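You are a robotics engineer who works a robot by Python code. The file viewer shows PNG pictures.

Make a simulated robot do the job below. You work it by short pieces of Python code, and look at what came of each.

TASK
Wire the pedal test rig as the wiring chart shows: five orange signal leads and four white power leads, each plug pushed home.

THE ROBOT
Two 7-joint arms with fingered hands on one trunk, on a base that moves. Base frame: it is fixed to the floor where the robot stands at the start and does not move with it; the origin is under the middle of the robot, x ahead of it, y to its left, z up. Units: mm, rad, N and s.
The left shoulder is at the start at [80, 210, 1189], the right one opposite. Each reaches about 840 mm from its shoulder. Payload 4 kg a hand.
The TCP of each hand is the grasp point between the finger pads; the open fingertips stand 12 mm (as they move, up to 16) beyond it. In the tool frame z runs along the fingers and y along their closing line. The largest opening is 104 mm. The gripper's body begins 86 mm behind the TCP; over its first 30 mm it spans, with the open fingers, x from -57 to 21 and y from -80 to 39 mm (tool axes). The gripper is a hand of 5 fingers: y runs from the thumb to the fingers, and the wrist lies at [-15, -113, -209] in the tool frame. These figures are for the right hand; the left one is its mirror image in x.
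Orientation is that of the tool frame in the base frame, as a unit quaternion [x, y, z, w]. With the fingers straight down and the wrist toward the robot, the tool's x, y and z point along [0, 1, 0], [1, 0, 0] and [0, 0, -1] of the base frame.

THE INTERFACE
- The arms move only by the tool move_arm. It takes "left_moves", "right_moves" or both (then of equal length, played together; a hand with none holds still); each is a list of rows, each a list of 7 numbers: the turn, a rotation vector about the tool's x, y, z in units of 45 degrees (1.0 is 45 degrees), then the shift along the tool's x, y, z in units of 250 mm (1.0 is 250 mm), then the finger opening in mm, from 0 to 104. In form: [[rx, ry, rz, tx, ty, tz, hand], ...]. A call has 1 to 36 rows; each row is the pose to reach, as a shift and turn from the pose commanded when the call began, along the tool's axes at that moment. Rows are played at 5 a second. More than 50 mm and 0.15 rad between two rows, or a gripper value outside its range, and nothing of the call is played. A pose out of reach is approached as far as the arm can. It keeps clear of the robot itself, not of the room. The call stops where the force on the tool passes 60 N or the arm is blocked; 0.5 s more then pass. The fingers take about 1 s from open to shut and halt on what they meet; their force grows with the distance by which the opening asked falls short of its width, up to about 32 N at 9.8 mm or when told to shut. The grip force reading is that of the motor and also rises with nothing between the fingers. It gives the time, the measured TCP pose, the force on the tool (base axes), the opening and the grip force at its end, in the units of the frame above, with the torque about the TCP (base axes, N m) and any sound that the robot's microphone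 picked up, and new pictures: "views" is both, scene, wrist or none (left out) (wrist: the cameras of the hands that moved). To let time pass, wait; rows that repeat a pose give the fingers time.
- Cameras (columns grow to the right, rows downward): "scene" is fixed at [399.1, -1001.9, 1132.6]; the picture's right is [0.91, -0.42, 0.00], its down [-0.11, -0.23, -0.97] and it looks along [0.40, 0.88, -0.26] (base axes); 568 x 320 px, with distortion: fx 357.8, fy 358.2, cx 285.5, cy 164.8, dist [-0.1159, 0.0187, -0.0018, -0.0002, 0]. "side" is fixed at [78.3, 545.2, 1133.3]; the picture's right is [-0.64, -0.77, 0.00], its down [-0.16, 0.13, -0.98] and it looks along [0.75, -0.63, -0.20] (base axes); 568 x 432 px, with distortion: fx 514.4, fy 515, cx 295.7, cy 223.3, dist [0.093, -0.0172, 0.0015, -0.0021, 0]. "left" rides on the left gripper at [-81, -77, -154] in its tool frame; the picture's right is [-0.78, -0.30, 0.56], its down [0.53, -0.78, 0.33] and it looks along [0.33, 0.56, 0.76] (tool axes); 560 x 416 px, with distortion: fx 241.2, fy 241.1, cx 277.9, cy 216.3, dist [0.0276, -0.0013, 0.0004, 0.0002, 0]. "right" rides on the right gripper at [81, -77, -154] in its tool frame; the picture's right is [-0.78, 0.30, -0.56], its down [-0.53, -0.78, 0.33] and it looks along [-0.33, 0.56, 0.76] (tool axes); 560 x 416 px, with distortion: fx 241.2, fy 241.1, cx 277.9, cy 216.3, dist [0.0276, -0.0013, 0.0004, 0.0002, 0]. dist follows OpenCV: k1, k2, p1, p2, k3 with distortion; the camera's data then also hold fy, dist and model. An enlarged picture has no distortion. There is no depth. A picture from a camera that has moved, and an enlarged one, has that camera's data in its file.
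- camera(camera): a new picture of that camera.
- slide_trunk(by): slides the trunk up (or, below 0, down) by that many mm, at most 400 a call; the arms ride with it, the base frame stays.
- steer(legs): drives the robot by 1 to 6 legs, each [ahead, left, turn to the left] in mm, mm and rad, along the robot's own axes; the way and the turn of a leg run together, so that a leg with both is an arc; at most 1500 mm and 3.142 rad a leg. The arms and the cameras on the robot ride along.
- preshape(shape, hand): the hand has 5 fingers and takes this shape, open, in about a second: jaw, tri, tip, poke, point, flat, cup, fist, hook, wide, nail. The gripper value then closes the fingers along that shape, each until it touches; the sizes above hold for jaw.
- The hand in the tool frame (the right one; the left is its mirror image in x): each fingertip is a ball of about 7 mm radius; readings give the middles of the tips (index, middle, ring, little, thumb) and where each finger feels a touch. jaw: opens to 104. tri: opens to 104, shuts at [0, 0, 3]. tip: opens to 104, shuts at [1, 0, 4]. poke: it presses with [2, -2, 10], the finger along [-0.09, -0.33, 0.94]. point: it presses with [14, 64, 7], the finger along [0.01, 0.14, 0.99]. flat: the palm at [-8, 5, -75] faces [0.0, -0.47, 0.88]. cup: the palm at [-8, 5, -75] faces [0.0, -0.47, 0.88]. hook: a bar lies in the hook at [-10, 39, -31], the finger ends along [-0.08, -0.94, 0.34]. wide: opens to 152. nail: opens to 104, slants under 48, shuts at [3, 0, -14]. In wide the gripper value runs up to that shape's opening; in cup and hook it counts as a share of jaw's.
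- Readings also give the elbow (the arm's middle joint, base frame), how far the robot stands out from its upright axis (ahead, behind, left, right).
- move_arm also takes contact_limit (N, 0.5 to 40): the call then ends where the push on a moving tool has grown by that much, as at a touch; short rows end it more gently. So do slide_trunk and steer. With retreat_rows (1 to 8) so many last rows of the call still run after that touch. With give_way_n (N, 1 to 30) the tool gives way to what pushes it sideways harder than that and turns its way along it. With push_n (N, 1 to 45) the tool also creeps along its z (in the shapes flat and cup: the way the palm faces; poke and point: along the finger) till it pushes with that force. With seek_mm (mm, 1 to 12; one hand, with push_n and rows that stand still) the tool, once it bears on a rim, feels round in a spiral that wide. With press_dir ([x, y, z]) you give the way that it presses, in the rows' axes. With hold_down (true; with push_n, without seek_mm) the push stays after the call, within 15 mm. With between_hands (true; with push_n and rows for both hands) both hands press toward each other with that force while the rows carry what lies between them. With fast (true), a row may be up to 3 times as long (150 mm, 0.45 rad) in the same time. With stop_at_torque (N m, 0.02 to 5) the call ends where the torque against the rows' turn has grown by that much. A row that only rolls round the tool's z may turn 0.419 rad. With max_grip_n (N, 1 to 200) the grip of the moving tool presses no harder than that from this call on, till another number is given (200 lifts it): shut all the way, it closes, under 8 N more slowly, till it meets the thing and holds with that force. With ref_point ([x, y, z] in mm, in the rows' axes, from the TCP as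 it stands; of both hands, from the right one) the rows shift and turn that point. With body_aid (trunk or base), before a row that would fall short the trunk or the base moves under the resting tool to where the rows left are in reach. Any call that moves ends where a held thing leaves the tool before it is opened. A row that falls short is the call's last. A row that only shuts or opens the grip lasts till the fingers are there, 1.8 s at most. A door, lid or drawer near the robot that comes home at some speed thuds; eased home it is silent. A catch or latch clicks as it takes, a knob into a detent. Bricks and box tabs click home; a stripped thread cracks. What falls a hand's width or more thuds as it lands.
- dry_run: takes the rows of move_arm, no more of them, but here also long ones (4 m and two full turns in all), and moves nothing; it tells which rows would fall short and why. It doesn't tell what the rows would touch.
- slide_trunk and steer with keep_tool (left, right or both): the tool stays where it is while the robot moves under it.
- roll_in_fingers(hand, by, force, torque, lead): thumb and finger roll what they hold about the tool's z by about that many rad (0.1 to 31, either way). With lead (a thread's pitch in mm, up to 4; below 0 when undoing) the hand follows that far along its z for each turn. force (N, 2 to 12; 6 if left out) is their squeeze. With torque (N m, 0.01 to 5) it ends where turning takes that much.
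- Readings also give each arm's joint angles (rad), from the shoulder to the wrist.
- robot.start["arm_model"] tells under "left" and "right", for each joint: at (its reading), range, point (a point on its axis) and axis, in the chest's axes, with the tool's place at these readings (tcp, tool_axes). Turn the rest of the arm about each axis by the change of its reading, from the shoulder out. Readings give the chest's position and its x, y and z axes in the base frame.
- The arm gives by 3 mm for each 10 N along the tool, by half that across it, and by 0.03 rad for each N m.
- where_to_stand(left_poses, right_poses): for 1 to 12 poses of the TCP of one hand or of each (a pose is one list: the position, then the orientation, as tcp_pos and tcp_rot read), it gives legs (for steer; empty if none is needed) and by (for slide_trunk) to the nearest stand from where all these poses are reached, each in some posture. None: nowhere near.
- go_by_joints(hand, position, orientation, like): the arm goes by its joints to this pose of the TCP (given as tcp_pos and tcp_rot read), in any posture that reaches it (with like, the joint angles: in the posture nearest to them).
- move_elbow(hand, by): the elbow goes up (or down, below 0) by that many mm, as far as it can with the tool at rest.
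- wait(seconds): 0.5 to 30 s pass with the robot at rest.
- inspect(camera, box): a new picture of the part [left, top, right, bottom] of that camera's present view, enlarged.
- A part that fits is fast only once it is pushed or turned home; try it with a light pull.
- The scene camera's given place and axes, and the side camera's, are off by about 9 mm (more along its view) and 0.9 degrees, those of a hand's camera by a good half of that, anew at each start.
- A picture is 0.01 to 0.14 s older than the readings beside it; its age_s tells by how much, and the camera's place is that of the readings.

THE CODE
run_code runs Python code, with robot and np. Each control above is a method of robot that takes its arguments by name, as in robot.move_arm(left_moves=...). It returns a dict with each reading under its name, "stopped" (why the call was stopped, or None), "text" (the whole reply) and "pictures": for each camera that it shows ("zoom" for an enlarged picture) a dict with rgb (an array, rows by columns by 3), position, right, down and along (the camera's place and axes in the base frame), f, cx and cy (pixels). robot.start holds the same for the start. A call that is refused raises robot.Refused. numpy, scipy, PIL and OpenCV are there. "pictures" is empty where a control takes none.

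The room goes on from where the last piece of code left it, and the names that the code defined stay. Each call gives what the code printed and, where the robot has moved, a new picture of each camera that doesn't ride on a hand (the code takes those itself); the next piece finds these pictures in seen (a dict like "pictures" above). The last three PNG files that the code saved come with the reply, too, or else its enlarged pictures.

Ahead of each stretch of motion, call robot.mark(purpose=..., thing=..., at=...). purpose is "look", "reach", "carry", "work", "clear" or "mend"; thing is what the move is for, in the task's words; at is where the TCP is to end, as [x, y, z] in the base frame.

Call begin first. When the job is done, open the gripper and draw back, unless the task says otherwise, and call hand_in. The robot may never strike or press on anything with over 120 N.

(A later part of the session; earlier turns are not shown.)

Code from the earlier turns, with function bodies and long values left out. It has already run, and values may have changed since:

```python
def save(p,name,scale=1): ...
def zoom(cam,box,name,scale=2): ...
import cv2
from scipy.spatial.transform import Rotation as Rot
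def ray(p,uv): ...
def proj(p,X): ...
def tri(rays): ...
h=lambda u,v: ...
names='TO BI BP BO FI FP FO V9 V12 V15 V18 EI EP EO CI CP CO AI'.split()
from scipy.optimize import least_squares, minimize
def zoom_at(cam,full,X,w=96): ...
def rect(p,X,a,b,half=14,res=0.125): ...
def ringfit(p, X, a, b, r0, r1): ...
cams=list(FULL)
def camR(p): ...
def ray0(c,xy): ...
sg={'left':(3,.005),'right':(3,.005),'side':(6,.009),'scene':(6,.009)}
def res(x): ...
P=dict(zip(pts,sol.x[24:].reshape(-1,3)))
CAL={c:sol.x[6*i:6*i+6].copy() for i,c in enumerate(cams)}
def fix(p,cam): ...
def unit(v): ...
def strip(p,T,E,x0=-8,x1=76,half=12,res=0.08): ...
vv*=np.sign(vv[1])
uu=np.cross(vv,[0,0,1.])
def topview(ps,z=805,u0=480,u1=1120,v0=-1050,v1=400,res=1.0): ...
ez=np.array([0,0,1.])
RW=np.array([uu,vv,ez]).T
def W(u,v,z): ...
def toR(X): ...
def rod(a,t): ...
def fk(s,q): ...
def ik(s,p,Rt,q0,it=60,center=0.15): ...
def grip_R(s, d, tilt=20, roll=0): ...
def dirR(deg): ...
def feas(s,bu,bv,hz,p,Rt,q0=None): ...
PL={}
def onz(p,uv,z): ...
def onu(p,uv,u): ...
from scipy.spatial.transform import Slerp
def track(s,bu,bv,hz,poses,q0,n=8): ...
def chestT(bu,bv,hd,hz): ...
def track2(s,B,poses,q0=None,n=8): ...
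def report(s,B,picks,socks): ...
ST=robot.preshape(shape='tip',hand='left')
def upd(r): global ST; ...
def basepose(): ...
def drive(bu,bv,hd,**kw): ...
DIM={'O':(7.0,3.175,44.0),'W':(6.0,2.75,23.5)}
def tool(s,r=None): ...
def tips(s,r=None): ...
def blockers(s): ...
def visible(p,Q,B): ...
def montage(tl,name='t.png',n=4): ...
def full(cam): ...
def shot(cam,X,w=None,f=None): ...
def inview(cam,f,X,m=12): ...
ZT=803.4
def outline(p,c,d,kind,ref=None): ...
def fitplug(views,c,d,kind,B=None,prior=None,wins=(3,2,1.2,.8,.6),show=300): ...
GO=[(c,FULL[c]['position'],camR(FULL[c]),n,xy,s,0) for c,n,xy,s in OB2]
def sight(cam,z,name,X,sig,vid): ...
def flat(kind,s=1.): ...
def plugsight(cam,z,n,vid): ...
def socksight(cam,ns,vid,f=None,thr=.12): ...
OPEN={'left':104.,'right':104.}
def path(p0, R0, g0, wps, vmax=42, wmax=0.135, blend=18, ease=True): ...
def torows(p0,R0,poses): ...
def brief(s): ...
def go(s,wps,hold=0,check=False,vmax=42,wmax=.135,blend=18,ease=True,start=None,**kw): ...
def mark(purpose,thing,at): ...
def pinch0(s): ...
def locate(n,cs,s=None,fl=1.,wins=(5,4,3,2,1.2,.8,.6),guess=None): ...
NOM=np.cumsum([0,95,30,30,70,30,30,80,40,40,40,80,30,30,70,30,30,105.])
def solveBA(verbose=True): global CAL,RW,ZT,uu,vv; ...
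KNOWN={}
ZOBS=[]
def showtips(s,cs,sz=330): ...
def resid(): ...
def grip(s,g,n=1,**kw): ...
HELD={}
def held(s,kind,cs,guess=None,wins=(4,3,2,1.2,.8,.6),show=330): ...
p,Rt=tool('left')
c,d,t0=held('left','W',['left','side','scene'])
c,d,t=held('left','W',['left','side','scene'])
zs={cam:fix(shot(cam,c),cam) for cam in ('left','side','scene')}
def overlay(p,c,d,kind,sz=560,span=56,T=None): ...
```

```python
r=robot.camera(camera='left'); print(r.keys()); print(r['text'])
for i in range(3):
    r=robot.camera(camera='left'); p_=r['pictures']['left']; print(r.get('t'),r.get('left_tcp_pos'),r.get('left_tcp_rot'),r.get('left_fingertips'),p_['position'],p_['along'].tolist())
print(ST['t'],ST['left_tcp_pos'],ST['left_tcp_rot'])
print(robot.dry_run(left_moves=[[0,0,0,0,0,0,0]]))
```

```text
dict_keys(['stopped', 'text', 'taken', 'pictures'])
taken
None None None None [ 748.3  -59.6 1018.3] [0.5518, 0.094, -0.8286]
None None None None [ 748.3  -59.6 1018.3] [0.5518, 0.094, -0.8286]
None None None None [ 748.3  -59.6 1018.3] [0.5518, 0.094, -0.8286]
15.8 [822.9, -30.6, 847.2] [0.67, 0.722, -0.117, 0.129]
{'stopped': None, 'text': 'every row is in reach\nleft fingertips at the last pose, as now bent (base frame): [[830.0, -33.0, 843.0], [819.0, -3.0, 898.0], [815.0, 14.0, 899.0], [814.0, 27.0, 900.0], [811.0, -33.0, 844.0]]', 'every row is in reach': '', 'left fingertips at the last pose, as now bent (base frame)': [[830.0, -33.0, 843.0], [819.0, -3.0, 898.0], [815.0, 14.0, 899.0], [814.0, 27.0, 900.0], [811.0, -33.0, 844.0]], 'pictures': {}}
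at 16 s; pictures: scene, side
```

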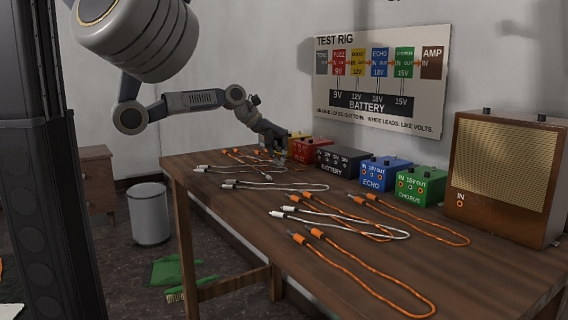

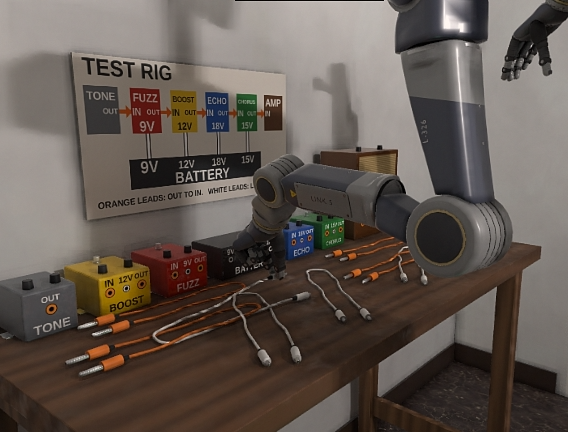

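```python
def outlineN(o,C,D,kind):
    # vectorised outline: points (N,M,3), outward normals in 3D (N,M,3), class (M,)
    rb,rs,st=DIM[kind]; w=o-C; sa_=(w*D).sum(1); wp=w-sa_[:,None]*D; Dd=np.linalg.norm(wp,axis=1); e1=wp/Dd[:,None]; e2=np.cross(D,e1); m=np.median(sa_); dm=np.median(Dd); L_=[]
    for g in (1,-1):
        for s in np.linspace(-12.5,12.5,14): L_.append((s,rb*rb/dm,g*rb, 1,0,0, 0,0,g, 0))
        for s in np.arange(16,st-1.8,1.8 if kind=='O' else 1.2): L_.append((s,0,g*rs, 1,0,0, 0,0,g, 1))
        for s in np.linspace(-23,-15,5): L_.append((s,0,g*(4+(s+14)/10), 1,0,g*.1, 0,0,g, 2))
        for s,r,sgn,cl in ((14,rb-.15,1,0),(-14,rb-.15,-1,0)):
            near=(m-s)*sgn<0; k=1 if near else -1
            for a_ in np.radians([8,24,40,52,64] if near else [44,54,64]): L_.append((s,r*k*np.cos(a_),r*g*np.sin(a_), 0,-k*g*np.sin(a_),np.cos(a_), sgn*np.cos(a_),k*np.cos(a_)*.5,g*np.sin(a_)*.3, cl))
        k=1 if m<st else -1
        for a_ in np.radians([12,40]): r=rs-1.1; L_.append((st,r*k*np.cos(a_),r*g*np.sin(a_), 0,-k*g*np.sin(a_),np.cos(a_), 1,k*.5,0, 1))
        for a_ in np.radians([10,30]):
            if m>-24: L_.append((-24,2.9*np.cos(a_),2.9*g*np.sin(a_), 0,-g*np.sin(a_),np.cos(a_), -1,.5,0, 3))
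            else: L_.append((-24,2*np.cos(a_),2*g*np.sin(a_), 0,-g*np.sin(a_),np.cos(a_), -1,-.5,0, 3))
    return np.array(L_),(lambda A,C,D,o=o:_place(A,C,D,o))
def _place(A,C,D,o):
    w=o-C; wp=w-(w*D).sum(1)[:,None]*D; e1=wp/np.linalg.norm(wp,axis=1)[:,None]; Bm=np.stack([D,e1,np.cross(D,e1)],1)
    return C[:,None]+A[:,:3]@Bm,A[:,3:6]@Bm,A[:,6:9]@Bm
def selfvis(o,c,d,Q,kind,cl):
    rb=DIM[kind][0]; v=o-Q; v/=np.linalg.norm(v,axis=1)[:,None]; X=Q[:,None]+np.arange(.6,45,.7)[None,:,None]*v[:,None]-c; s=X@d; r=np.linalg.norm(X-s[...,None]*d,axis=2)
    return ~((np.abs(s)<13.8)&(r<rb-.35)).any(1)|(cl==0)
def feat(rgb,kind):
    x=rgb.astype(np.float32); lum=np.log(x.mean(2)+12)
    if kind=='W': return np.stack([np.log(x.min(2)+12),lum],-1)
    lg=np.log(x+10); return np.stack([(lg[...,0]+lg[...,1])*.5-lg[...,2]+.6*lum,lum],-1)
def cem(views,c,d,kind,B=None,prior=None,sp=2.5,sa=.07,nuis=None,seed=0,N=500):
    rng=np.random.default_rng(seed); c0=np.array(c,float); d0=unit(d); a1=unit(np.cross(d0,ez)); a2=np.cross(d0,a1); nuis=nuis or [0]*len(views)
    ni=[i for i,s in enumerate(nuis) if s>0]; s0=np.r_[[sp]*3,[sa]*2,np.repeat([nuis[i] for i in ni],2)]; mu=np.zeros(len(s0)); Cv=np.diag(s0**2); Fs=[feat(p['rgb'],kind) for p in views]
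    for blur,its in ((1.4,4),(.8,5),(.4,6),(.2,7)):
        cm=c0+mu[:3]; dm=unit(d0+mu[3]*a1+mu[4]*a2); V=[]
        for p,F in zip(views,Fs):
            k=p['f']/((cm-p['position'])@p['along']); sg_=max(.9,blur*k); G=cv2.GaussianBlur(F,(0,0),sg_); gy,gx=np.gradient(G,axis=(0,1)); G=np.concatenate([gx,gy],-1)*np.float32(np.hypot(sg_,.8)*2.5)
            A,_=outlineN(p['position'],cm[None],dm[None],kind); Q=_place(A,cm[None],dm[None],p['position'])[0][0]; ok=visible(p,Q,B)&selfvis(p['position'],cm,dm,Q,kind,A[:,9]); V.append((p,G,A[ok]))
        for it in range(its):
            X=rng.multivariate_normal(mu,Cv,N); X[0]=mu; C=c0+X[:,:3]; D=d0+X[:,3:4]*a1+X[:,4:5]*a2; D/=np.linalg.norm(D,axis=1)[:,None]; sc=-.5*((X/s0)**2).sum(1)*np.float32(.5); per=[]
            if prior: sc-=.5*prior(C,D)
            for i,(p,G,A) in enumerate(V):
                if len(A)==0: per.append(0); continue
                Ci=C
                if i in ni: j=5+2*ni.index(i); Ci=C+X[:,j:j+1]*p['right']+X[:,j+1:j+2]*p['down']
                Q,T,Nn=_place(A,Ci,D,p['position']); uv=proj(p,Q); t=proj(p,Q+.2*T)-uv; t/=np.linalg.norm(t,axis=2,keepdims=True)+1e-9; n=np.stack([-t[...,1],t[...,0]],-1); n*=np.sign(((proj(p,Q+.2*Nn)-uv)*n).sum(2))[...,None]
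                g=cv2.remap(G,uv[...,0].astype(np.float32),uv[...,1].astype(np.float32),cv2.INTER_LINEAR); e0=-(g[...,0]*n[...,0]+g[...,2]*n[...,1]); e1=-(g[...,1]*n[...,0]+g[...,3]*n[...,1]); cl=A[:,9]
                sat=lambda e,s:np.log1p(np.maximum(e,0)/s)
                e=np.where(cl==0,sat(e0,.3)+.3*sat(-e0,.3),np.where(cl==1,.7*sat(np.abs(e1),.3),np.where(cl==2,.5*sat(-e1,.3),sat(-e1,.3)))); sc+=e.sum(1); per.append(e[0].mean())
            el=X[np.argsort(-sc)[:N//10]]; dl=el-mu; mu=el.mean(0); Cv=.75*(dl.T@dl/len(el))+.25*Cv+np.diag((s0*.004)**2)
        Cv=Cv+np.diag((s0*blur*.08)**2)
    return c0+mu[:3],unit(d0+mu[3]*a1+mu[4]*a2),{i:mu[5+2*j:7+2*j] for j,i in enumerate(ni)},np.round(per,2)
def overlay(p,c,d,kind,sz=400,span=58,extra=()):
    k=p['f']/((c-p['position'])@p['along']); m=proj(p,c+d*(14 if kind=='O' else 4)); sc_=sz/(k*span*(1.4 if kind=='O' else 1)); M=np.array([[sc_,0,sz/2-sc_*m[0]],[0,sc_,sz/2-sc_*m[1]]])
    im=(255*(cv2.warpAffine(p['rgb'],M,(sz,sz),flags=cv2.INTER_CUBIC)/255.)**.7).astype(np.uint8)
    A,_=outlineN(p['position'],c[None],d[None],kind); Q=_place(A,c[None],d[None],p['position'])[0][0]; Q=Q[selfvis(p['position'],c,d,Q,kind,A[:,9])]
    for Qs,col in [(Q,(0,255,0))]+[(e,(255,0,255)) for e in extra]:
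        for q_ in proj(p,Qs)@M[:,:2].T+M[:,2]: cv2.circle(im,(int(q_[0]*16),int(q_[1]*16)),15,col,-1,cv2.LINE_AA,4)
    return im
def refit_cam(cam,ns,f=None):
    # correct this one view of a hand camera by the sockets it sees; returns a function for its pictures
    f=f or full(cam); ob=[]
    for n in ns:
        if not inview(cam,f,P[n]): continue
        z=fix(shot(cam,P[n],96,f),cam); Xc,q=ringfit(z,P[n],vv,ez,4.5,9.5 if n[1] in 'IO' else 7.5)
        if q<.12: ob.append((P[n],unit(Xc-z['position'])))
    ff=fix(f,cam)
    def r_(x): 
        Rr=Rot.from_rotvec(x[3:]).as_matrix(); return np.r_[np.concatenate([np.cross(X-ff['position']-x[:3],Rr@d)/.15 for X,d in ob]+[[]]),x[:3]/1.,x[3:]/.003]
    x=least_squares(r_,np.zeros(6),x_scale=[1,1,1,.003,.003,.003]).x; Rr=Rot.from_rotvec(x[3:]).as_matrix(); print('view fix',len(ob),toR(x[:3]),x[3:]*1e3)
    def app(z): q=dict(z); q['position']=z['position']+x[:3]; q.update({k:Rr@z[k] for k in ('right','down','along')}); return q
    return app,len(ob)
app,nb=refit_cam('left',['V9','V12','V15','V18','EI','EP']); vs_=[app(zs['left']),zs['side'],zs['scene']]
import time; t_=time.time()
for seed in range(3):
    c2,d2,nu,per=cem(vs_,c,d,'W',B=blockers('left'),nuis=[.6,0,0],seed=seed); print(toR(c2),toR(d2),nu,per,time.time()-t_)
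montage([overlay(p,c2,d2,'W',480) for p in vs_],n=3)
```

```text
view fix 6 [0.35 1.04 1.37] [ 0.69 -3.2   0.88]
[ 804.16 -167.06  839.53] [-0.14 -0.99  0.01] {0: array([-0.23,  0.63])} [1.   0.8  1.03] 1.086881399154663
[ 804.16 -167.05  839.53] [-0.14 -0.99  0.01] {0: array([-0.23,  0.63])} [1.   0.8  1.03] 2.1074912548065186
[ 804.16 -167.05  839.53] [-0.14 -0.99  0.01] {0: array([-0.23,  0.63])} [1.   0.8  1.03] 3.2376251220703125
at 16 s; pictures: t.png
```

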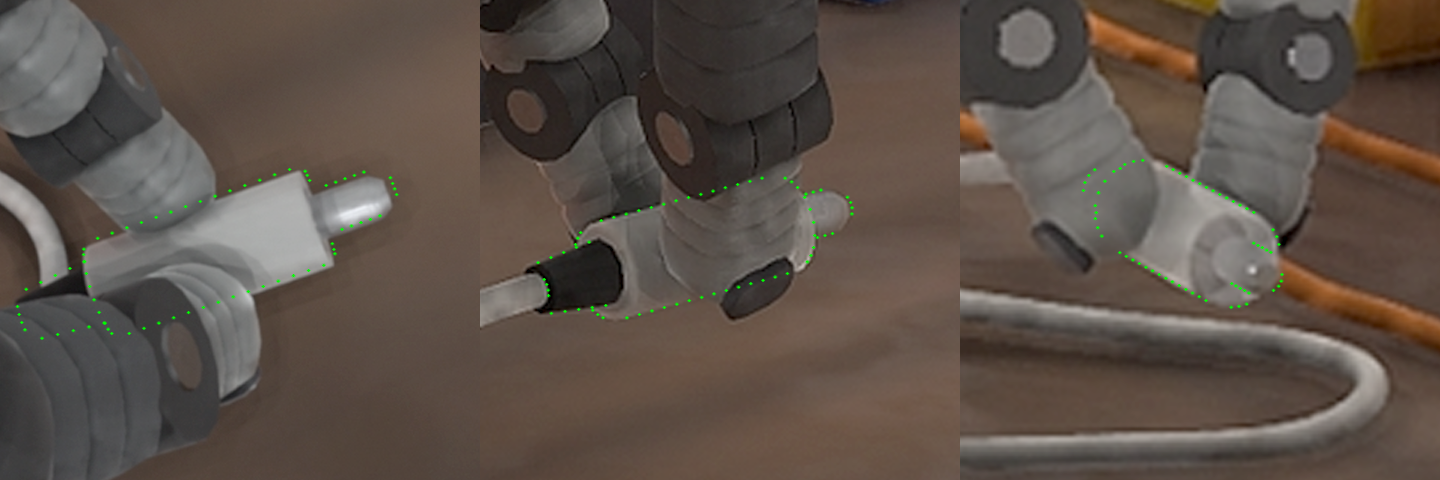

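```python
def sethand(s,c,d):
    p,Rt=tool(s); HELD[s]=(Rt.T@(c-p),Rt.T@d); hd=HELD[s][1]; sx=1 if s=='right' else -1
    print('in hand',HELD[s][0],'tilt',np.degrees(np.arctan2(-hd[2],hd[0]*sx)).round(1),'skew',np.degrees(np.arcsin(hd[1])).round(1))
def pose_for(s,kind,X,roll=0,d=None):
    d=uu if d is None else d; ch,dh=HELD[s]; yh=unit(np.array([0,1.,0])-dh*dh[1]); yt=grip_R(s,d,0,roll)[:,1]
    Rg=np.array([d,yt,np.cross(d,yt)]).T@np.array([dh,yh,np.cross(dh,yh)]); return X-Rg@(ch+dh*DIM[kind][2]),Rg
def ringpts(n,r=None):
    th=np.linspace(0,2*np.pi,16,endpoint=False); r=r or (8.0 if n[1] in 'IO' else 5.6); return P[n]+r*(np.cos(th)[:,None]*vv+np.sin(th)[:,None]*ez)
def measure(s,kind,n,cs,socks=(),sp=2.5,sa=.07,nu=1.2,sz=460):
    p,Rt=tool(s); c=p+Rt@HELD[s][0]; d=Rt@HELD[s][1]; vs_=[]; nuis=[]
    for cam in cs:
        f=full(cam)
        if not inview(cam,f,c): continue
        z=fix(shot(cam,c+d*(16 if kind=='O' else 8),f=f),cam); q=0
        if cam in('left','right'):
            q=nu
            if socks:
                app,nb=refit_cam(cam,socks,f); z=app(z); q=.4 if nb else nu
        vs_.append(z); nuis.append(q)
    c,d,nn,per=cem(vs_,c,d,kind,B=blockers(s),nuis=nuis,sp=sp,sa=sa); sethand(s,c,d); tip=c+d*DIM[kind][2]
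    print('tip-socket (u,v,z)',toR(tip-P[n]),'yaw',np.degrees(np.arctan2(d@vv,d@uu)).round(1),'pitch',np.degrees(np.arcsin(d[2])).round(1),nn,per)
    montage([overlay(z,c+(nn[i][0]*z['right']+nn[i][1]*z['down'] if i in nn else 0),d,kind,sz,span=70 if kind=='W' else 62,extra=[ringpts(n)]) for i,z in enumerate(vs_)],n=3)
    return c,d
sethand('left',c2,d2)
pp,Rp=pose_for('left','W',P['FP']-uu*14)
p,Rt=tool('left'); Rm=Slerp([0,1],Rot.from_matrix([Rt,Rp]))(.75).as_matrix()
wps=[(pp-uu*35-vv*20+ez*18,Rm,0),(pp,Rp,0)]
go('left',wps,check=True); go('left',wps,hold=2)
c,d=measure('left','W','FP',['left','side','scene'],socks=['FI','FP','FO','V9','V12','BO']); save(full('left'),'l.png',2)
```

```text
in hand [-2.82 -2.86  9.18] tilt -19.3 skew -3.2
15 rows; every row is in reach
left fingertips at the last pose, as now bent (base frame): [[906.0, 84.0, 845.0], [879.0, 69.0, 901.0], [862.0, 63.0, 902.0], [850.0, 61.0, 903.0], [909.0, 65.0, 846.0]]
[19.3] left stop=stopped in row 16 (left hand): the held thing left the tool; the commanded pose is now the measured one tcp(rig)=[898.6 -71.6 852.1] F=[ 0.2 -0.5 -0.5] w=0.1 gf=7.0 tips=[-1.7, 5.7, 4.1],[0.6, -7.9, 3.1] q=[0.059, 0.335, 0.201, 1.293, -0.775, -1.513, 1.946] elb=[ 526.  -97. 1012.]
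   > left joints allow a turn about the tool's z of: [1.396, -1.92]
   > stopped in row 16 (left hand): the held thing left the tool; the commanded pose is now the measured one
view fix 0 [0. 0. 0.] [0. 0. 0.]
in hand [1.93 2.49 1.35] tilt -14.4 skew -10.1
tip-socket (u,v,z) [-27.98  -4.    10.22] yaw -11.3 pitch 4.5 {0: array([-0.37,  1.32])} [0.28 0.38 0.46]
at 20 s; pictures: scene, side, t.png, l.png
```

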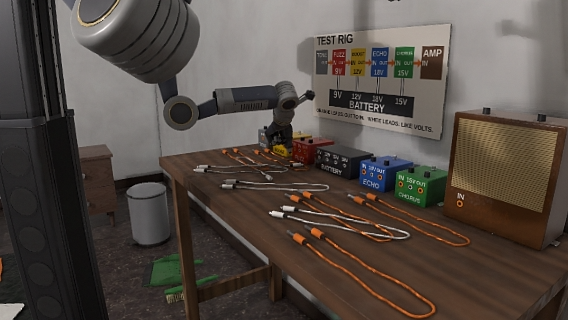

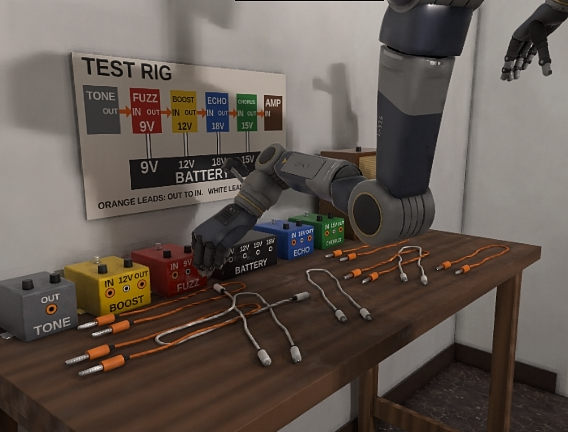

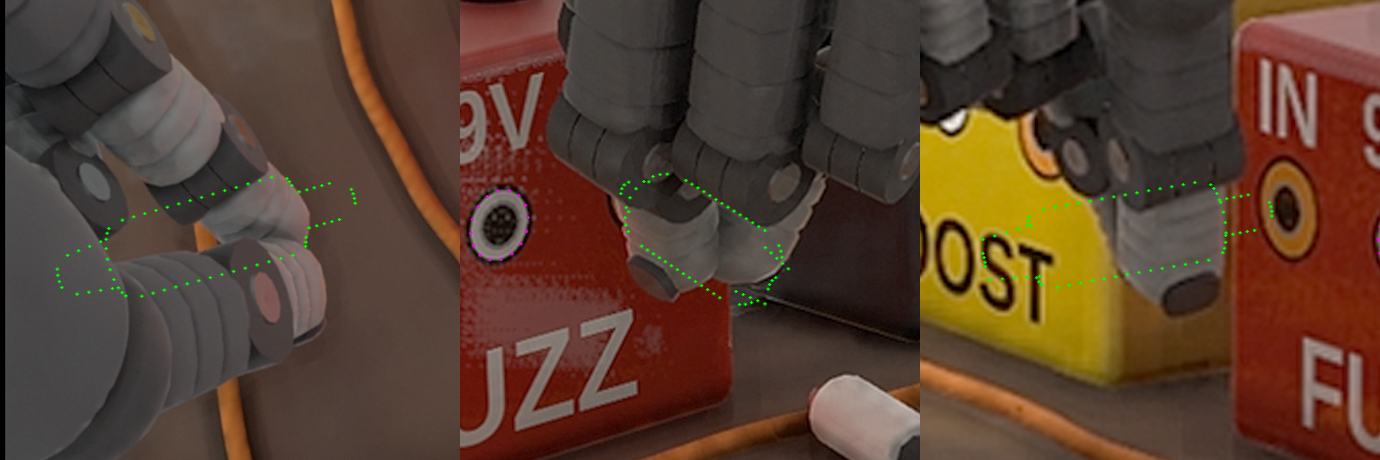

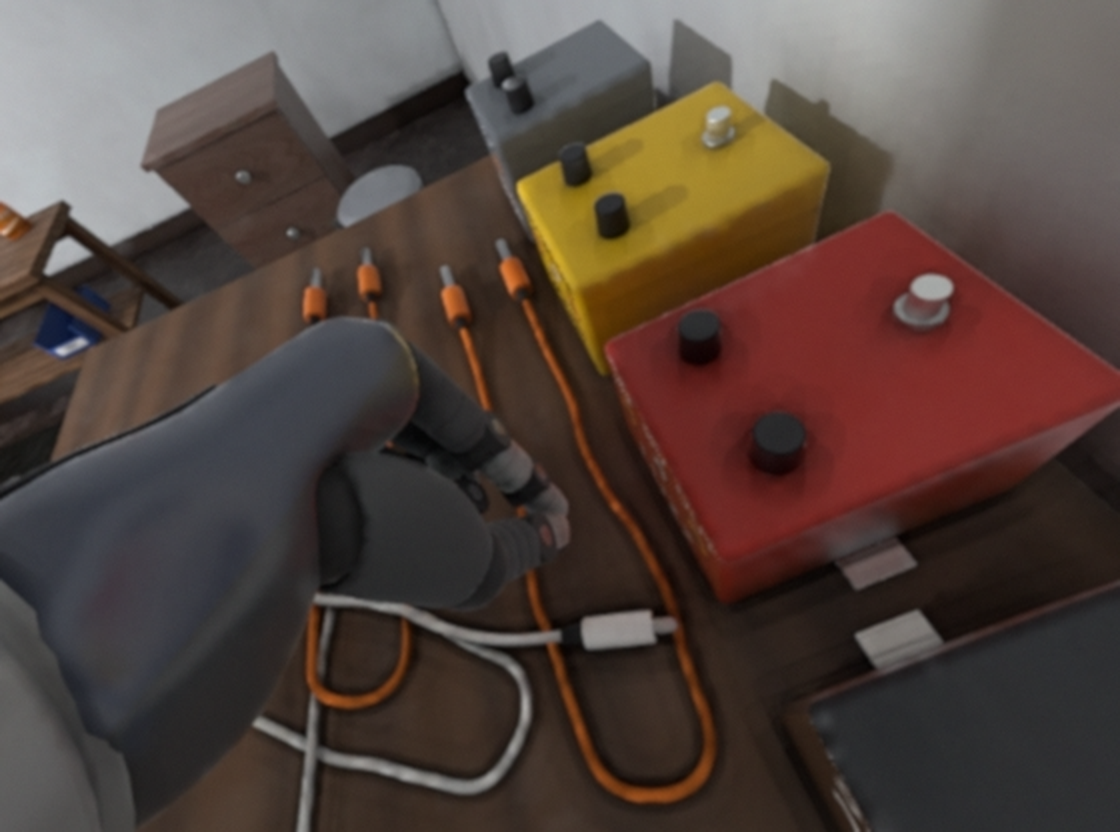

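```python
def find(n,cs,c,d,s=None,sp=5,sa=.15,zs=1.5,sz=400,nu=1.2,show=True):
    kind=n[0]; vs_=[];nuis=[]
    for cam in cs:
        f=full(cam)
        if inview(cam,f,c): vs_.append(fix(shot(cam,c+d*(10 if kind=='O' else 0),f=f),cam)); nuis.append(nu if cam in('left','right') and len(cs)>1 else 0)
    pr=lambda C,D:((C[:,2]-ZT-DIM[kind][0])/zs)**2*2+(D[:,2]/(.04*zs))**2*2
    c2,d2,nn,per=cem(vs_,c,d,kind,B=blockers(s) if s else None,prior=pr,sp=sp,sa=sa,nuis=nuis); PL[n]=(c2,d2)
    print(n,toR(c2),'yaw',np.degrees(np.arctan2(d2@vv,d2@uu)).round(1),'pitch',np.degrees(np.arcsin(d2[2])).round(1),'moved',toR(c2-c),nn,per)
    t=[overlay(z,c2+(nn[i][0]*z['right']+nn[i][1]*z['down'] if i in nn else 0),d2,kind,sz,span=70 if kind=='W' else 62) for i,z in enumerate(vs_)]
    if show: montage(t,n=3)
    return t
def click(p,cam,body,tip,kind,scale=2):
    q=fix(p,cam); z=ZT+DIM[kind][0]; a_=onz(q,(np.array(body)+.5)/scale-.5,z); b_=onz(q,(np.array(tip)+.5)/scale-.5,z); return a_,unit(b_-a_)
c,d=click(full('left'),'left',(618,630),(675,626),'W'); find('W1a',['left','side','scene'],c,d,'left',zs=3)
mark('mend','white power lead plug',PL['W1a'][0])
upd(robot.preshape(shape='nail',hand='left')); brief('left'); print(ST['left_fingertips']); OPEN['left']=ST['left_gripper_width']
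zoom('side',[160,200,300,320],'s4')
```

```text
W1a [ 906.77 -111.16  805.86] yaw -15.7 pitch -0.0 moved [-2.67  2.34 -0.01] {0: array([3.82, 1.35])} [1.33 1.52 1.29]
[20.6] left stop=None tcp(rig)=[898.3 -70.9 851. ] F=[-0.7 -0.5  1.4] w=93.3 gf=0.1 tips=[-0.3, 57.8, 2.4],[0.1, -56.9, 2.3] q=[0.059, 0.335, 0.201, 1.293, -0.775, -1.513, 1.946] elb=[ 528.  -98. 1010.]
[[-0.3, 57.8, 2.4], [8.6, -3.9, -46.4], [24.8, -6.3, -55.8], [35.9, -8.0, -62.0], [0.1, -56.9, 2.3]]
at 21 s; pictures: scene, side, t.png, s4.png
```

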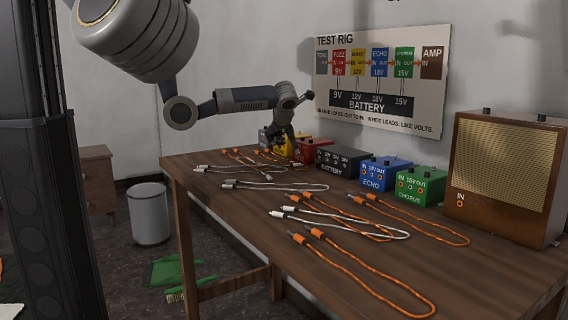

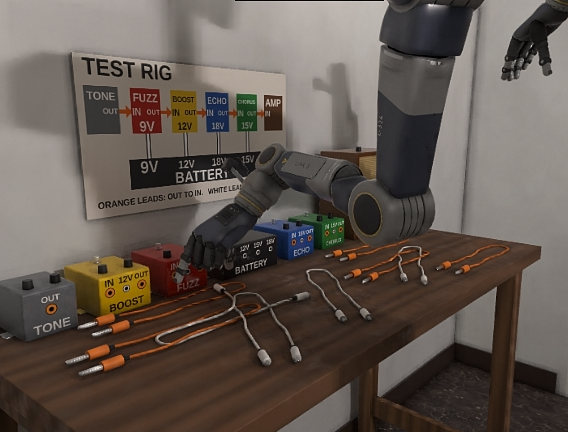

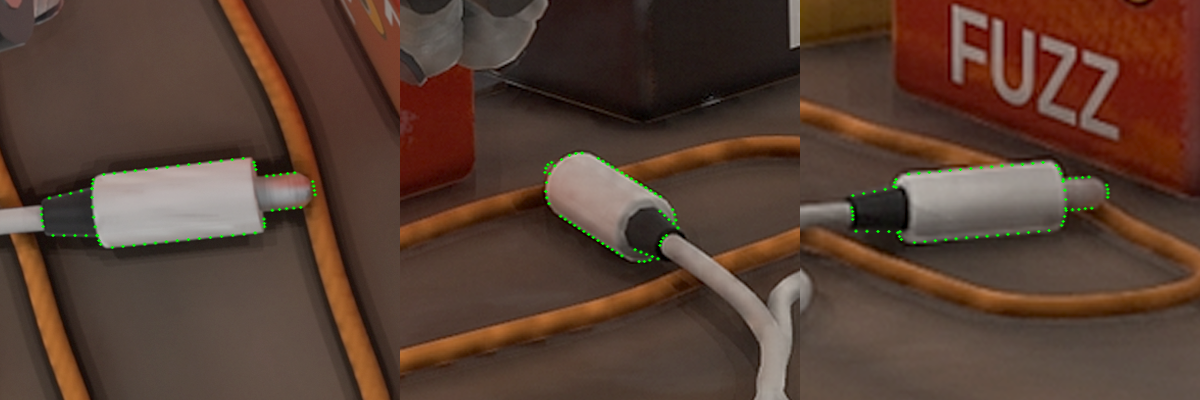

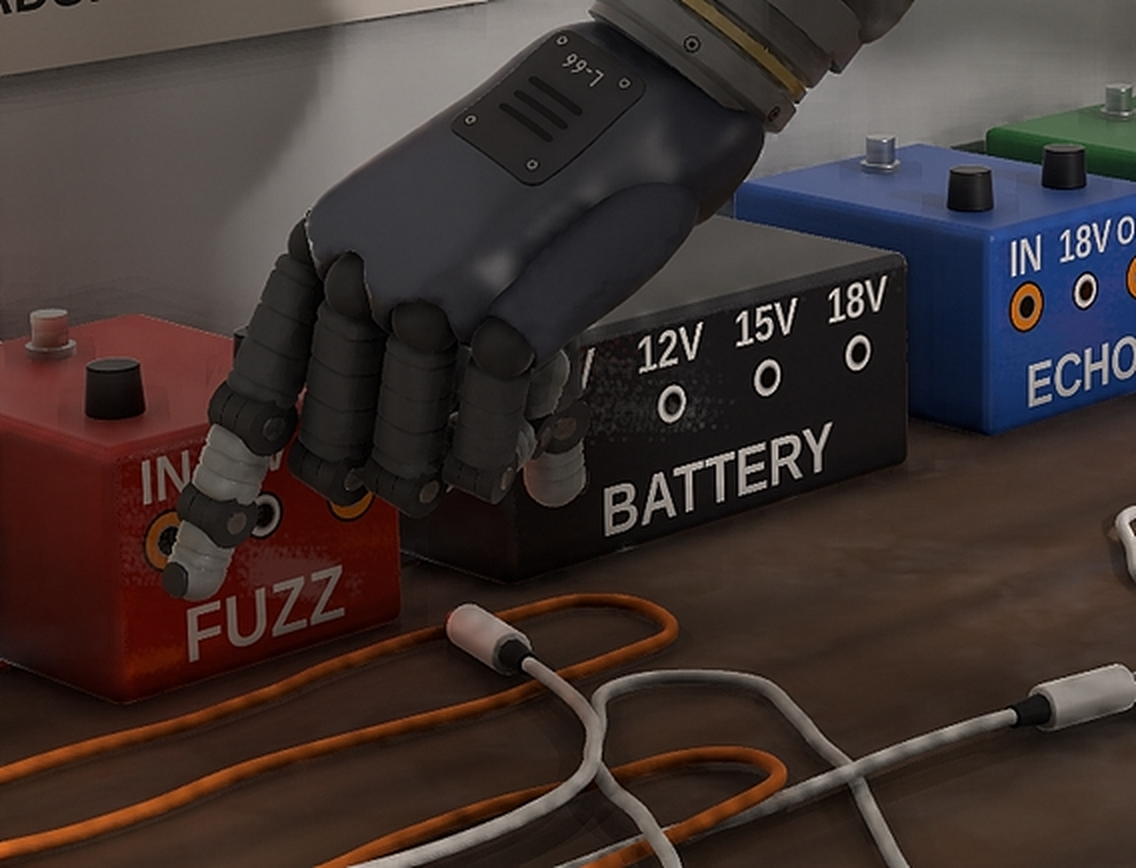

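```python
SGV=np.array([.7]*3+[.002]*3); VID=[3]
def solveBA(verbose=True):
    global CAL,ZT,uu,vv,RW,VERR
    ns=sorted({o[3] for o in GO}); ix={n:i for i,n in enumerate(ns)}; vs=sorted({(o[0],o[6]) for o in GO if o[0] in('left','right')},key=lambda v:v[1]); iv={v:i for i,v in enumerate(vs)}
    ci=np.array([cams.index(o[0]) for o in GO]); pos=np.array([o[1] for o in GO]); Rn=np.array([o[2] for o in GO]); pi=np.array([ix[o[3]] for o in GO]); xy=np.array([o[4] for o in GO]); s=np.array([o[5] for o in GO]); vi=np.array([iv.get((o[0],o[6]),len(vs)) for o in GO])
    X0=np.array([P[n] if n in P else KNOWN[n][0] if n in KNOWN else PL[n[:3]][0] for n in ns]); nv=len(vs); si=[ix[n] for n in names]; fl=[n for n in ns if n[-1]=='c' and n[:2]!='W1']; fi=[ix[n] for n in fl]; fr=np.array([DIM[n[0]][0] for n in fl])
    kn=[n for n in ns if n in KNOWN]; ki=[ix[n] for n in kn]; kX=np.array([KNOWN[n][0] for n in kn]).reshape(-1,3); ks=np.array([KNOWN[n][1] for n in kn]).reshape(-1,1)
    sgc=np.array([[sg[c][0]]*3+[sg[c][1]]*3 for c in cams])
    def f(x):
        C=x[:24].reshape(4,6); V=np.vstack([x[24:24+6*nv].reshape(nv,6),np.zeros(6)]); X=x[24+6*nv:].reshape(-1,3); T=C[ci]+V[vi]
        d=np.einsum('nji,nj->ni',Rn,X[pi]-pos)-T[:,:3]; d=Rot.from_rotvec(-T[:,3:]).apply(d)
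        zf=X[fi,2]-fr; Sx=X[si]; a_=unit(Sx[-1]-Sx[0]); e=Sx-NOM[:,None]*a_; e=e-e.mean(0)
        return np.concatenate([((d[:,:2]/d[:,2:]-xy)/s[:,None]).ravel(),(C/sgc).ravel(),(V[:-1]/SGV).ravel(),(Sx[:,2]-Sx[:,2].mean())/.05,(zf-zf.mean())/.15,(e[:,:2]/.1).ravel(),((X[ki]-kX)/ks).ravel(),[(zf.mean()-z_)/s_ for z_,s_ in ZOBS]])
    so=least_squares(f,np.r_[np.concatenate([CAL[c] for c in cams]),np.zeros(6*nv),X0.ravel()],loss='soft_l1',f_scale=2,x_scale='jac',max_nfev=40)
    CAL={c:so.x[6*i:6*i+6].copy() for i,c in enumerate(cams)}; X=so.x[24+6*nv:].reshape(-1,3); P.update(dict(zip(ns,X))); ZT=float((X[fi,2]-fr).mean())
    Sx=X[si]; vv=unit(np.r_[np.linalg.svd(Sx[:,:2]-Sx[:,:2].mean(0))[2][0],0]); vv*=np.sign(vv[1]); uu=np.cross(vv,ez); RW=np.array([uu,vv,ez]).T
    sd=np.sqrt(np.diag(np.linalg.inv(so.jac.T@so.jac))); VERR={v:so.x[24+6*i:30+6*i] for v,i in iv.items()}
    if verbose:
        print('cost',round(so.cost,1),len(so.fun),'ZT',round(ZT,2),'yaw',np.degrees(np.arctan2(uu[1],uu[0])).round(3))
        for i,c in enumerate(cams): print(c,CAL[c][:3],np.degrees(CAL[c][3:]),'sd',sd[6*i:6*i+3])
        print('views',[(v,so.x[24+6*i:27+6*i].round(1).tolist(),(so.x[27+6*i:30+6*i]*1e3).round(1).tolist()) for v,i in iv.items()][-7:])
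        print('sockets u',toR(Sx)[:,0].mean().round(2),'z',Sx[:,2].mean().round(2),'v0',(toR(Sx)[:,1]+NOM).mean().round(2),'sd',sd[24+6*nv:].reshape(-1,3)[ix['V9']])
def addplug(n,cs,s=None,new=True,name=None):
    if new: VID[0]+=1
    c,d=PL[n]; nm=name or f'{n}_{VID[0]}'; P.setdefault(nm,c.copy()); tl=[]
    for cam in cs:
        f=full(cam)
        if not inview(cam,f,c): continue
        z=shot(cam,c+d*(10 if n[0]=='O' else 0),f=f); zf=fix(z,cam); dep=unit(c-zf['position'])
        c2,d2,_,per=cem([zf],c,d,n[0],B=blockers(s) if s else None,sp=3,sa=.01,prior=lambda C,D:(((C-c)@dep)/1.5)**2); tl.append(overlay(zf,c2,d2,n[0],200))
        print(cam,n,toR(c2-c),per)
        if per[0]>.7: sight(cam,z,nm,c2,.2/np.linalg.norm(c-z['position'])+.15/z['f'],VID[0])
    return tl
tl=addplug('W1a',['left','side','scene'],'left')
for n in ('O1a','O1b','O2a','O2b'):
    tl+=find(n,['side','scene'],*PL[n],sz=200,show=False)[:0]; tl+=addplug(n,['left','side','scene'],'left',new=False,name=n+'c')
montage(tl,n=6); solveBA()
```

```text
left W1a [ 3.02 -2.46 -0.98] [1.38]
side W1a [-0.03 -0.   -0.01] [1.53]
scene W1a [-0.05 -0.04  0.06] [1.32]
O1a [927.39 113.65 806.91] yaw 89.8 pitch 0.6 moved [-3.59  0.81 -3.67] {} [0.86 1.08]
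left O1a [ 3.02 -2.02 -2.25] [0.93]
side O1a [ 0.47 -0.29 -0.18] [0.87]
scene O1a [0.05 0.07 0.02] [1.07]
O1b [883.51 114.05 806.87] yaw 89.6 pitch 0.5 moved [-3.98  0.66 -3.53] {} [0.92 0.96]
left O1b [ 3.06 -1.66 -2.53] [0.89]
side O1b [ 0.66 -0.3  -0.22] [0.92]
scene O1b [-0.02  0.08 -0.11] [0.98]
O2a [826.11 180.93 806.59] yaw 88.5 pitch 0.3 moved [-3.57 -0.04 -3.74] {} [0.95 0.96]
left O2a [ 2.67 -1.14 -2.38] [0.88]
side O2a [ 0.49 -0.32 -0.27] [0.95]
scene O2a [0.02 0.12 0.23] [0.98]
O2b [780.19 185.76 806.83] yaw 85.5 pitch 0.1 moved [-5.18  0.24 -3.25] {} [0.92 0.96]
left O2b [ 2.56 -0.58 -2.82] [0.79]
side O2b [ 0.6  -0.47 -0.35] [0.93]
scene O2b [-0.04  0.1   0.1 ] [0.99]
cost 49.2 595 ZT 799.97 yaw 9.1
left [6.48 2.56 5.42] [-0.27 -0.11 -0.04] sd [0.71 0.7  0.62]
right [-2.38 -0.22  0.2 ] [ 0.1  -0.18  0.04] sd [0.88 1.03 0.87]
side [ 0.11 -4.48  6.01] [-0.05  0.1  -0.2 ] sd [1.5  0.71 0.71]
scene [ 0.51  2.07 -2.74] [-0.73 -0.05 -0.01] sd [1.77 0.64 0.76]
views [(('right', 0), [0.2, -0.0, -0.3], [1.7, -0.7, 0.3]), (('left', 0), [-0.2, 0.3, 0.6], [-1.1, -1.4, -1.3]), (('right', 1), [-0.3, 0.0, 0.3], [-1.4, 0.2, -0.1]), (('left', 1), [0.5, 0.5, 0.8], [-1.7, 1.6, 1.1]), (('left', 2), [1.2, -0.1, 0.1], [-0.2, 1.3, 1.0]), (('left', 3), [-0.6, -0.4, -0.6], [1.6, -0.8, -0.2]), (('left', 4), [-0.3, -0.2, -0.6], [0.7, -0.9, -0.7])]
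sockets u 950.12 z 841.89 v0 186.45 sd [0.64 0.7  0.42]
at 37 s; pictures: t.png
```

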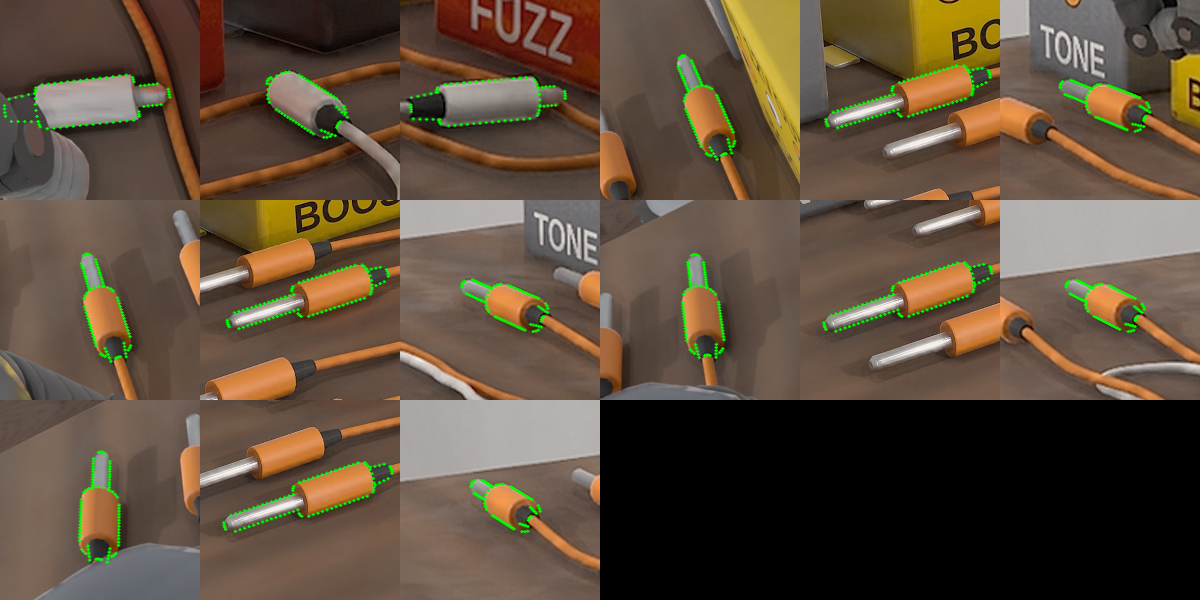

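```python
PL['W1a']=(P['W1a_4'],PL['W1a'][1]); c,d=PL['W1a']; dh=unit([d[0],d[1],0]); Rg=grip_R('left',dh,15)
pg=c-2*dh-Rg@np.array([-2.5,0,-10.]); print(toR(pg))
mark('mend','white power lead plug',pg)
go('left',[(pg+ez*24,Rg,22)],hold=1); print(ST['left_fingertips'])
z1=shot('side',tool('left')[0]+ez*15,96); z2=shot('scene',tool('left')[0]+ez*15,96); z3=shot('left',tool('left')[0],150)
save(z1,'a.png',2); save(z2,'b.png',2); save(z3,'c.png',2); print(toR(tips('left')))
```

```text
[ 906.91 -109.54  795.65]
[38.8] left stop=None tcp(rig)=[ 906.4 -110.5  820.1] F=[0.7 0.5 0.1] w=29.6 gf=0.0 tips=[-2.8, 17.9, -13.9],[-2.0, -23.9, -15.3] q=[0.044, 0.344, 0.161, 1.197, -0.73, -1.384, 1.815] elb=[ 526. -101. 1011.]
   > left joints allow a turn about the tool's z of: [1.222, -1.745]
[[-2.8, 17.9, -13.9], [8.8, -4.0, -47.5], [24.6, -7.1, -56.6], [35.9, -8.0, -62.0], [-2.0, -23.9, -15.3]]
[[ 910.3   -92.92  834.21]
 [ 885.37 -108.76  863.72]
 [ 867.57 -107.11  868.44]
 [ 855.45 -104.74  870.74]
 [ 898.22 -132.95  835.45]]
at 39 s; pictures: scene, side, a.png, b.png, c.png
```

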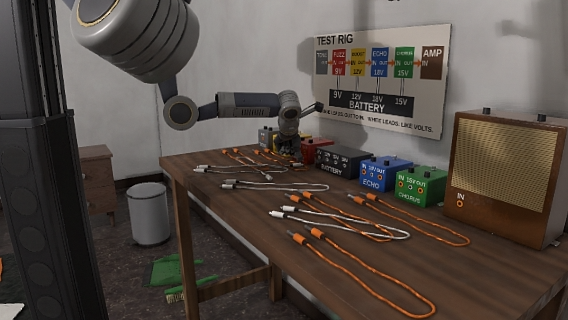

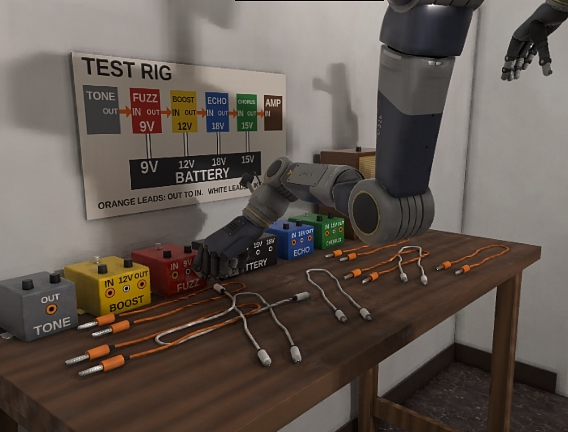

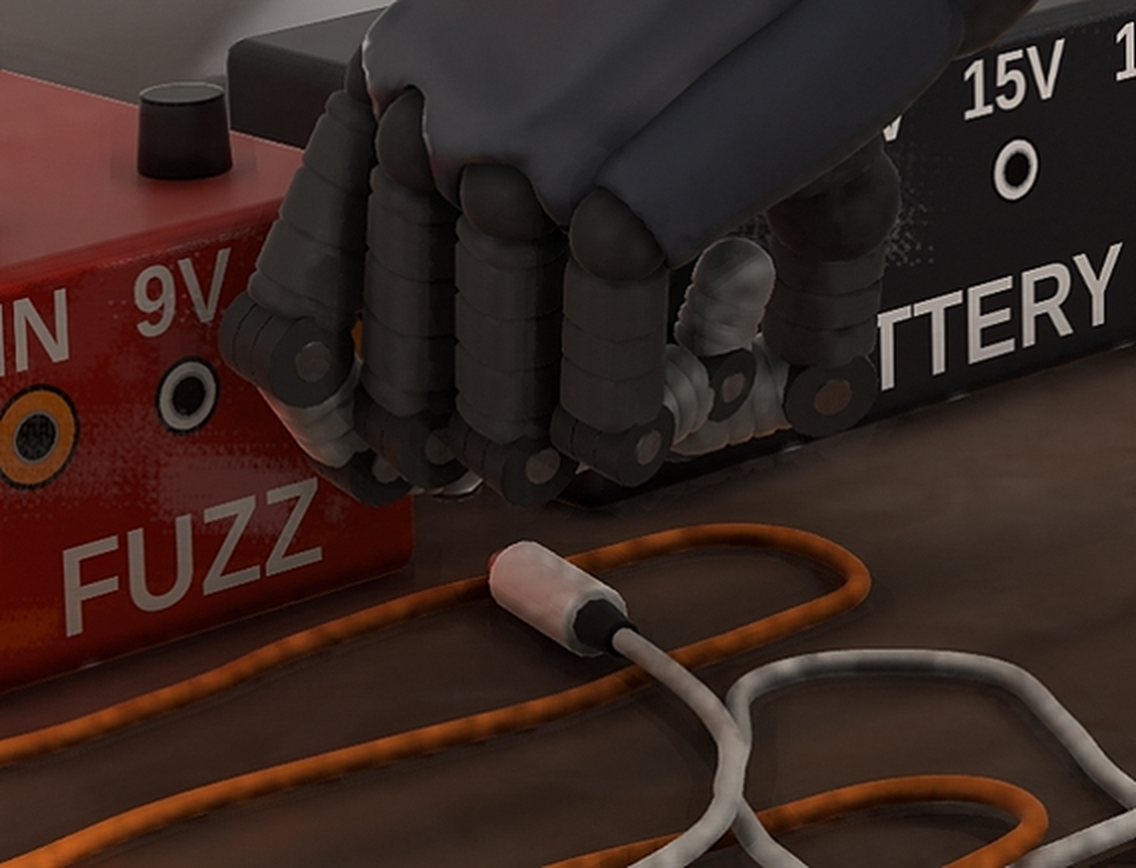

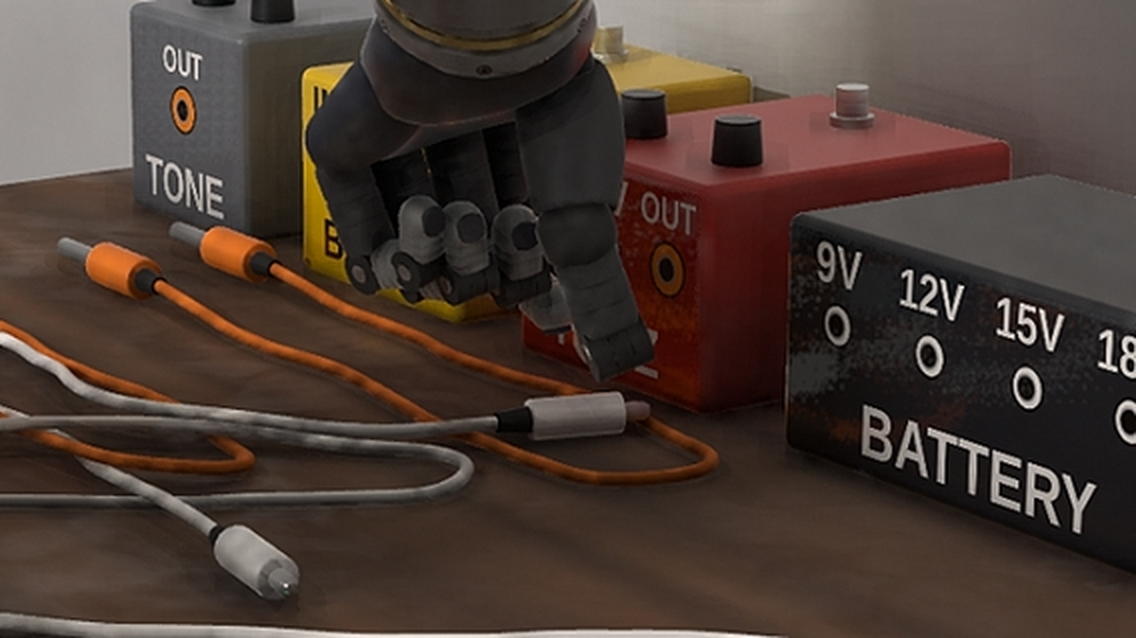

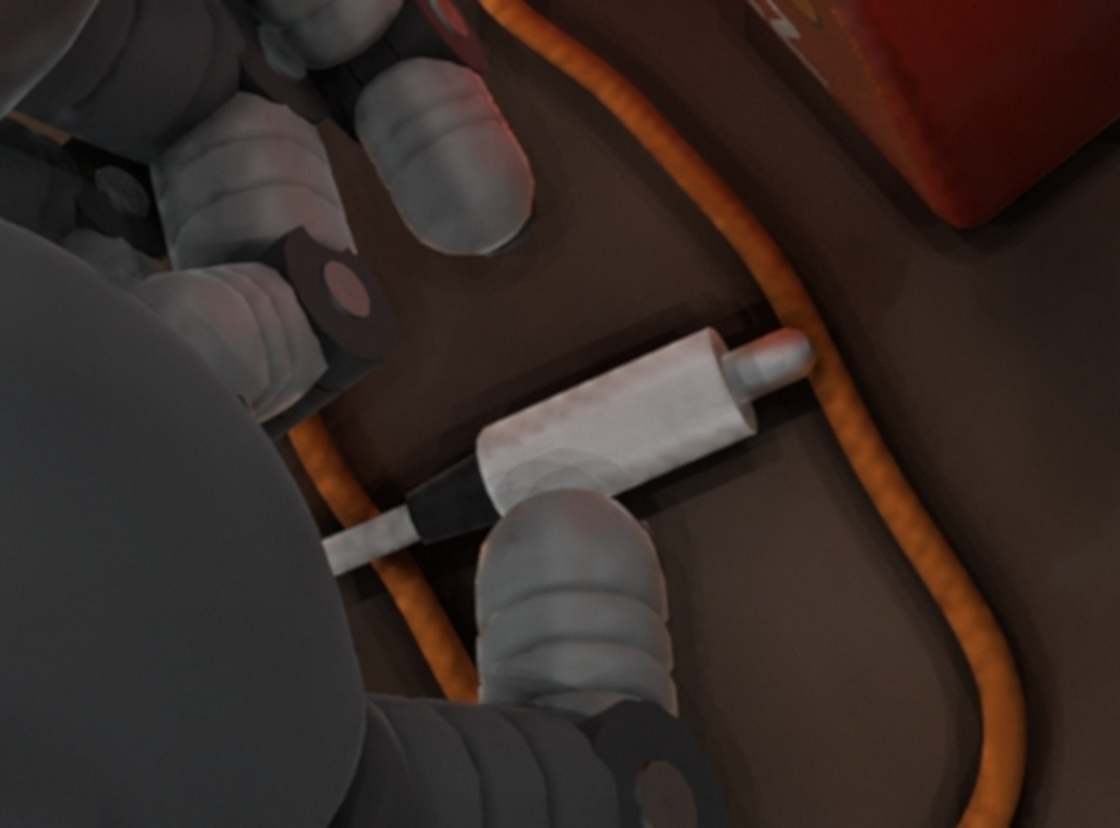

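```python
p,Rt=tool('left'); A_,B_,C_=fix(z1,'side'),fix(z2,'scene'),fix(z3,'left')
def T3(*o): X,e=tri([ray(q,h(*uv)) for q,uv in o]); return (Rt.T@(X-p)).round(1),toR(X).round(1),np.round(e,1)
print('thumb IP rear disc',T3((A_,(832,396)),(B_,(590,355))))
print('little PIP disc',T3((A_,(648,442)),(B_,(357,270))))
print('little DIP disc',T3((A_,(735,385)),(B_,(403,272))))
def onx(q,uv,x):
    o,d=ray(q,h(*uv)); o=Rt.T@(o-p); d=Rt.T@d; return (o+d*(x-o[0])/d[0]).round(1)
print('thumb front disc',[onx(C_,(665,800),x) for x in (-25,-20,-15,-10)])
def ony(q,uv,y):
    o,d=ray(q,h(*uv)); o=Rt.T@(o-p); d=Rt.T@d; return (o+d*(y-o[1])/d[1]).round(1)
print('thumb knuckle corners',[ony(B_,uv,-45) for uv in [(655,355),(640,325),(603,380)]])
print('index PIP disc',onx(A_,(313,360),0),'index DIP',onx(A_,(385,465),3),'ring PIP',onx(A_,(543,466),36),'mid PIP',onx(A_,(440,447),18))
print('thumb ball',onx(C_,(572,580),-2),'index ball',onx(C_,(462,185),-2.8))
```

```text
thumb IP rear disc (array([  5.5, -44.1, -18.2]), array([ 885.2, -150.4,  836.3]), array([0.2, 0.2]))
little PIP disc (array([ 49.6,  14. , -45.6]), array([852.5, -81.2, 851.3]), array([0., 0.]))
little DIP disc (array([ 41.2,  -5.2, -47. ]), array([ 855. , -101.8,  854.9]), array([0.4, 0.4]))
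thumb front disc [array([-25. , -49.5, -44.4]), array([-20. , -47.3, -36. ]), array([-15. , -45.2, -27.7]), array([-10. , -43. , -19.3])]
thumb knuckle corners [array([-12.7, -45. , -12.1]), array([-10.6, -45. , -22. ]), array([  3.8, -45. , -10.3])]
index PIP disc [  0.   47.3 -38.8] index DIP [  3.   34.8 -18.8] ring PIP [ 36.   24.3 -35.6] mid PIP [ 18.   33.1 -30.4]
thumb ball [ -2.  -20.  -10.3] index ball [ -2.8  22.9 -10.5]
at 39 s; pictures: none, as the robot has not moved
```

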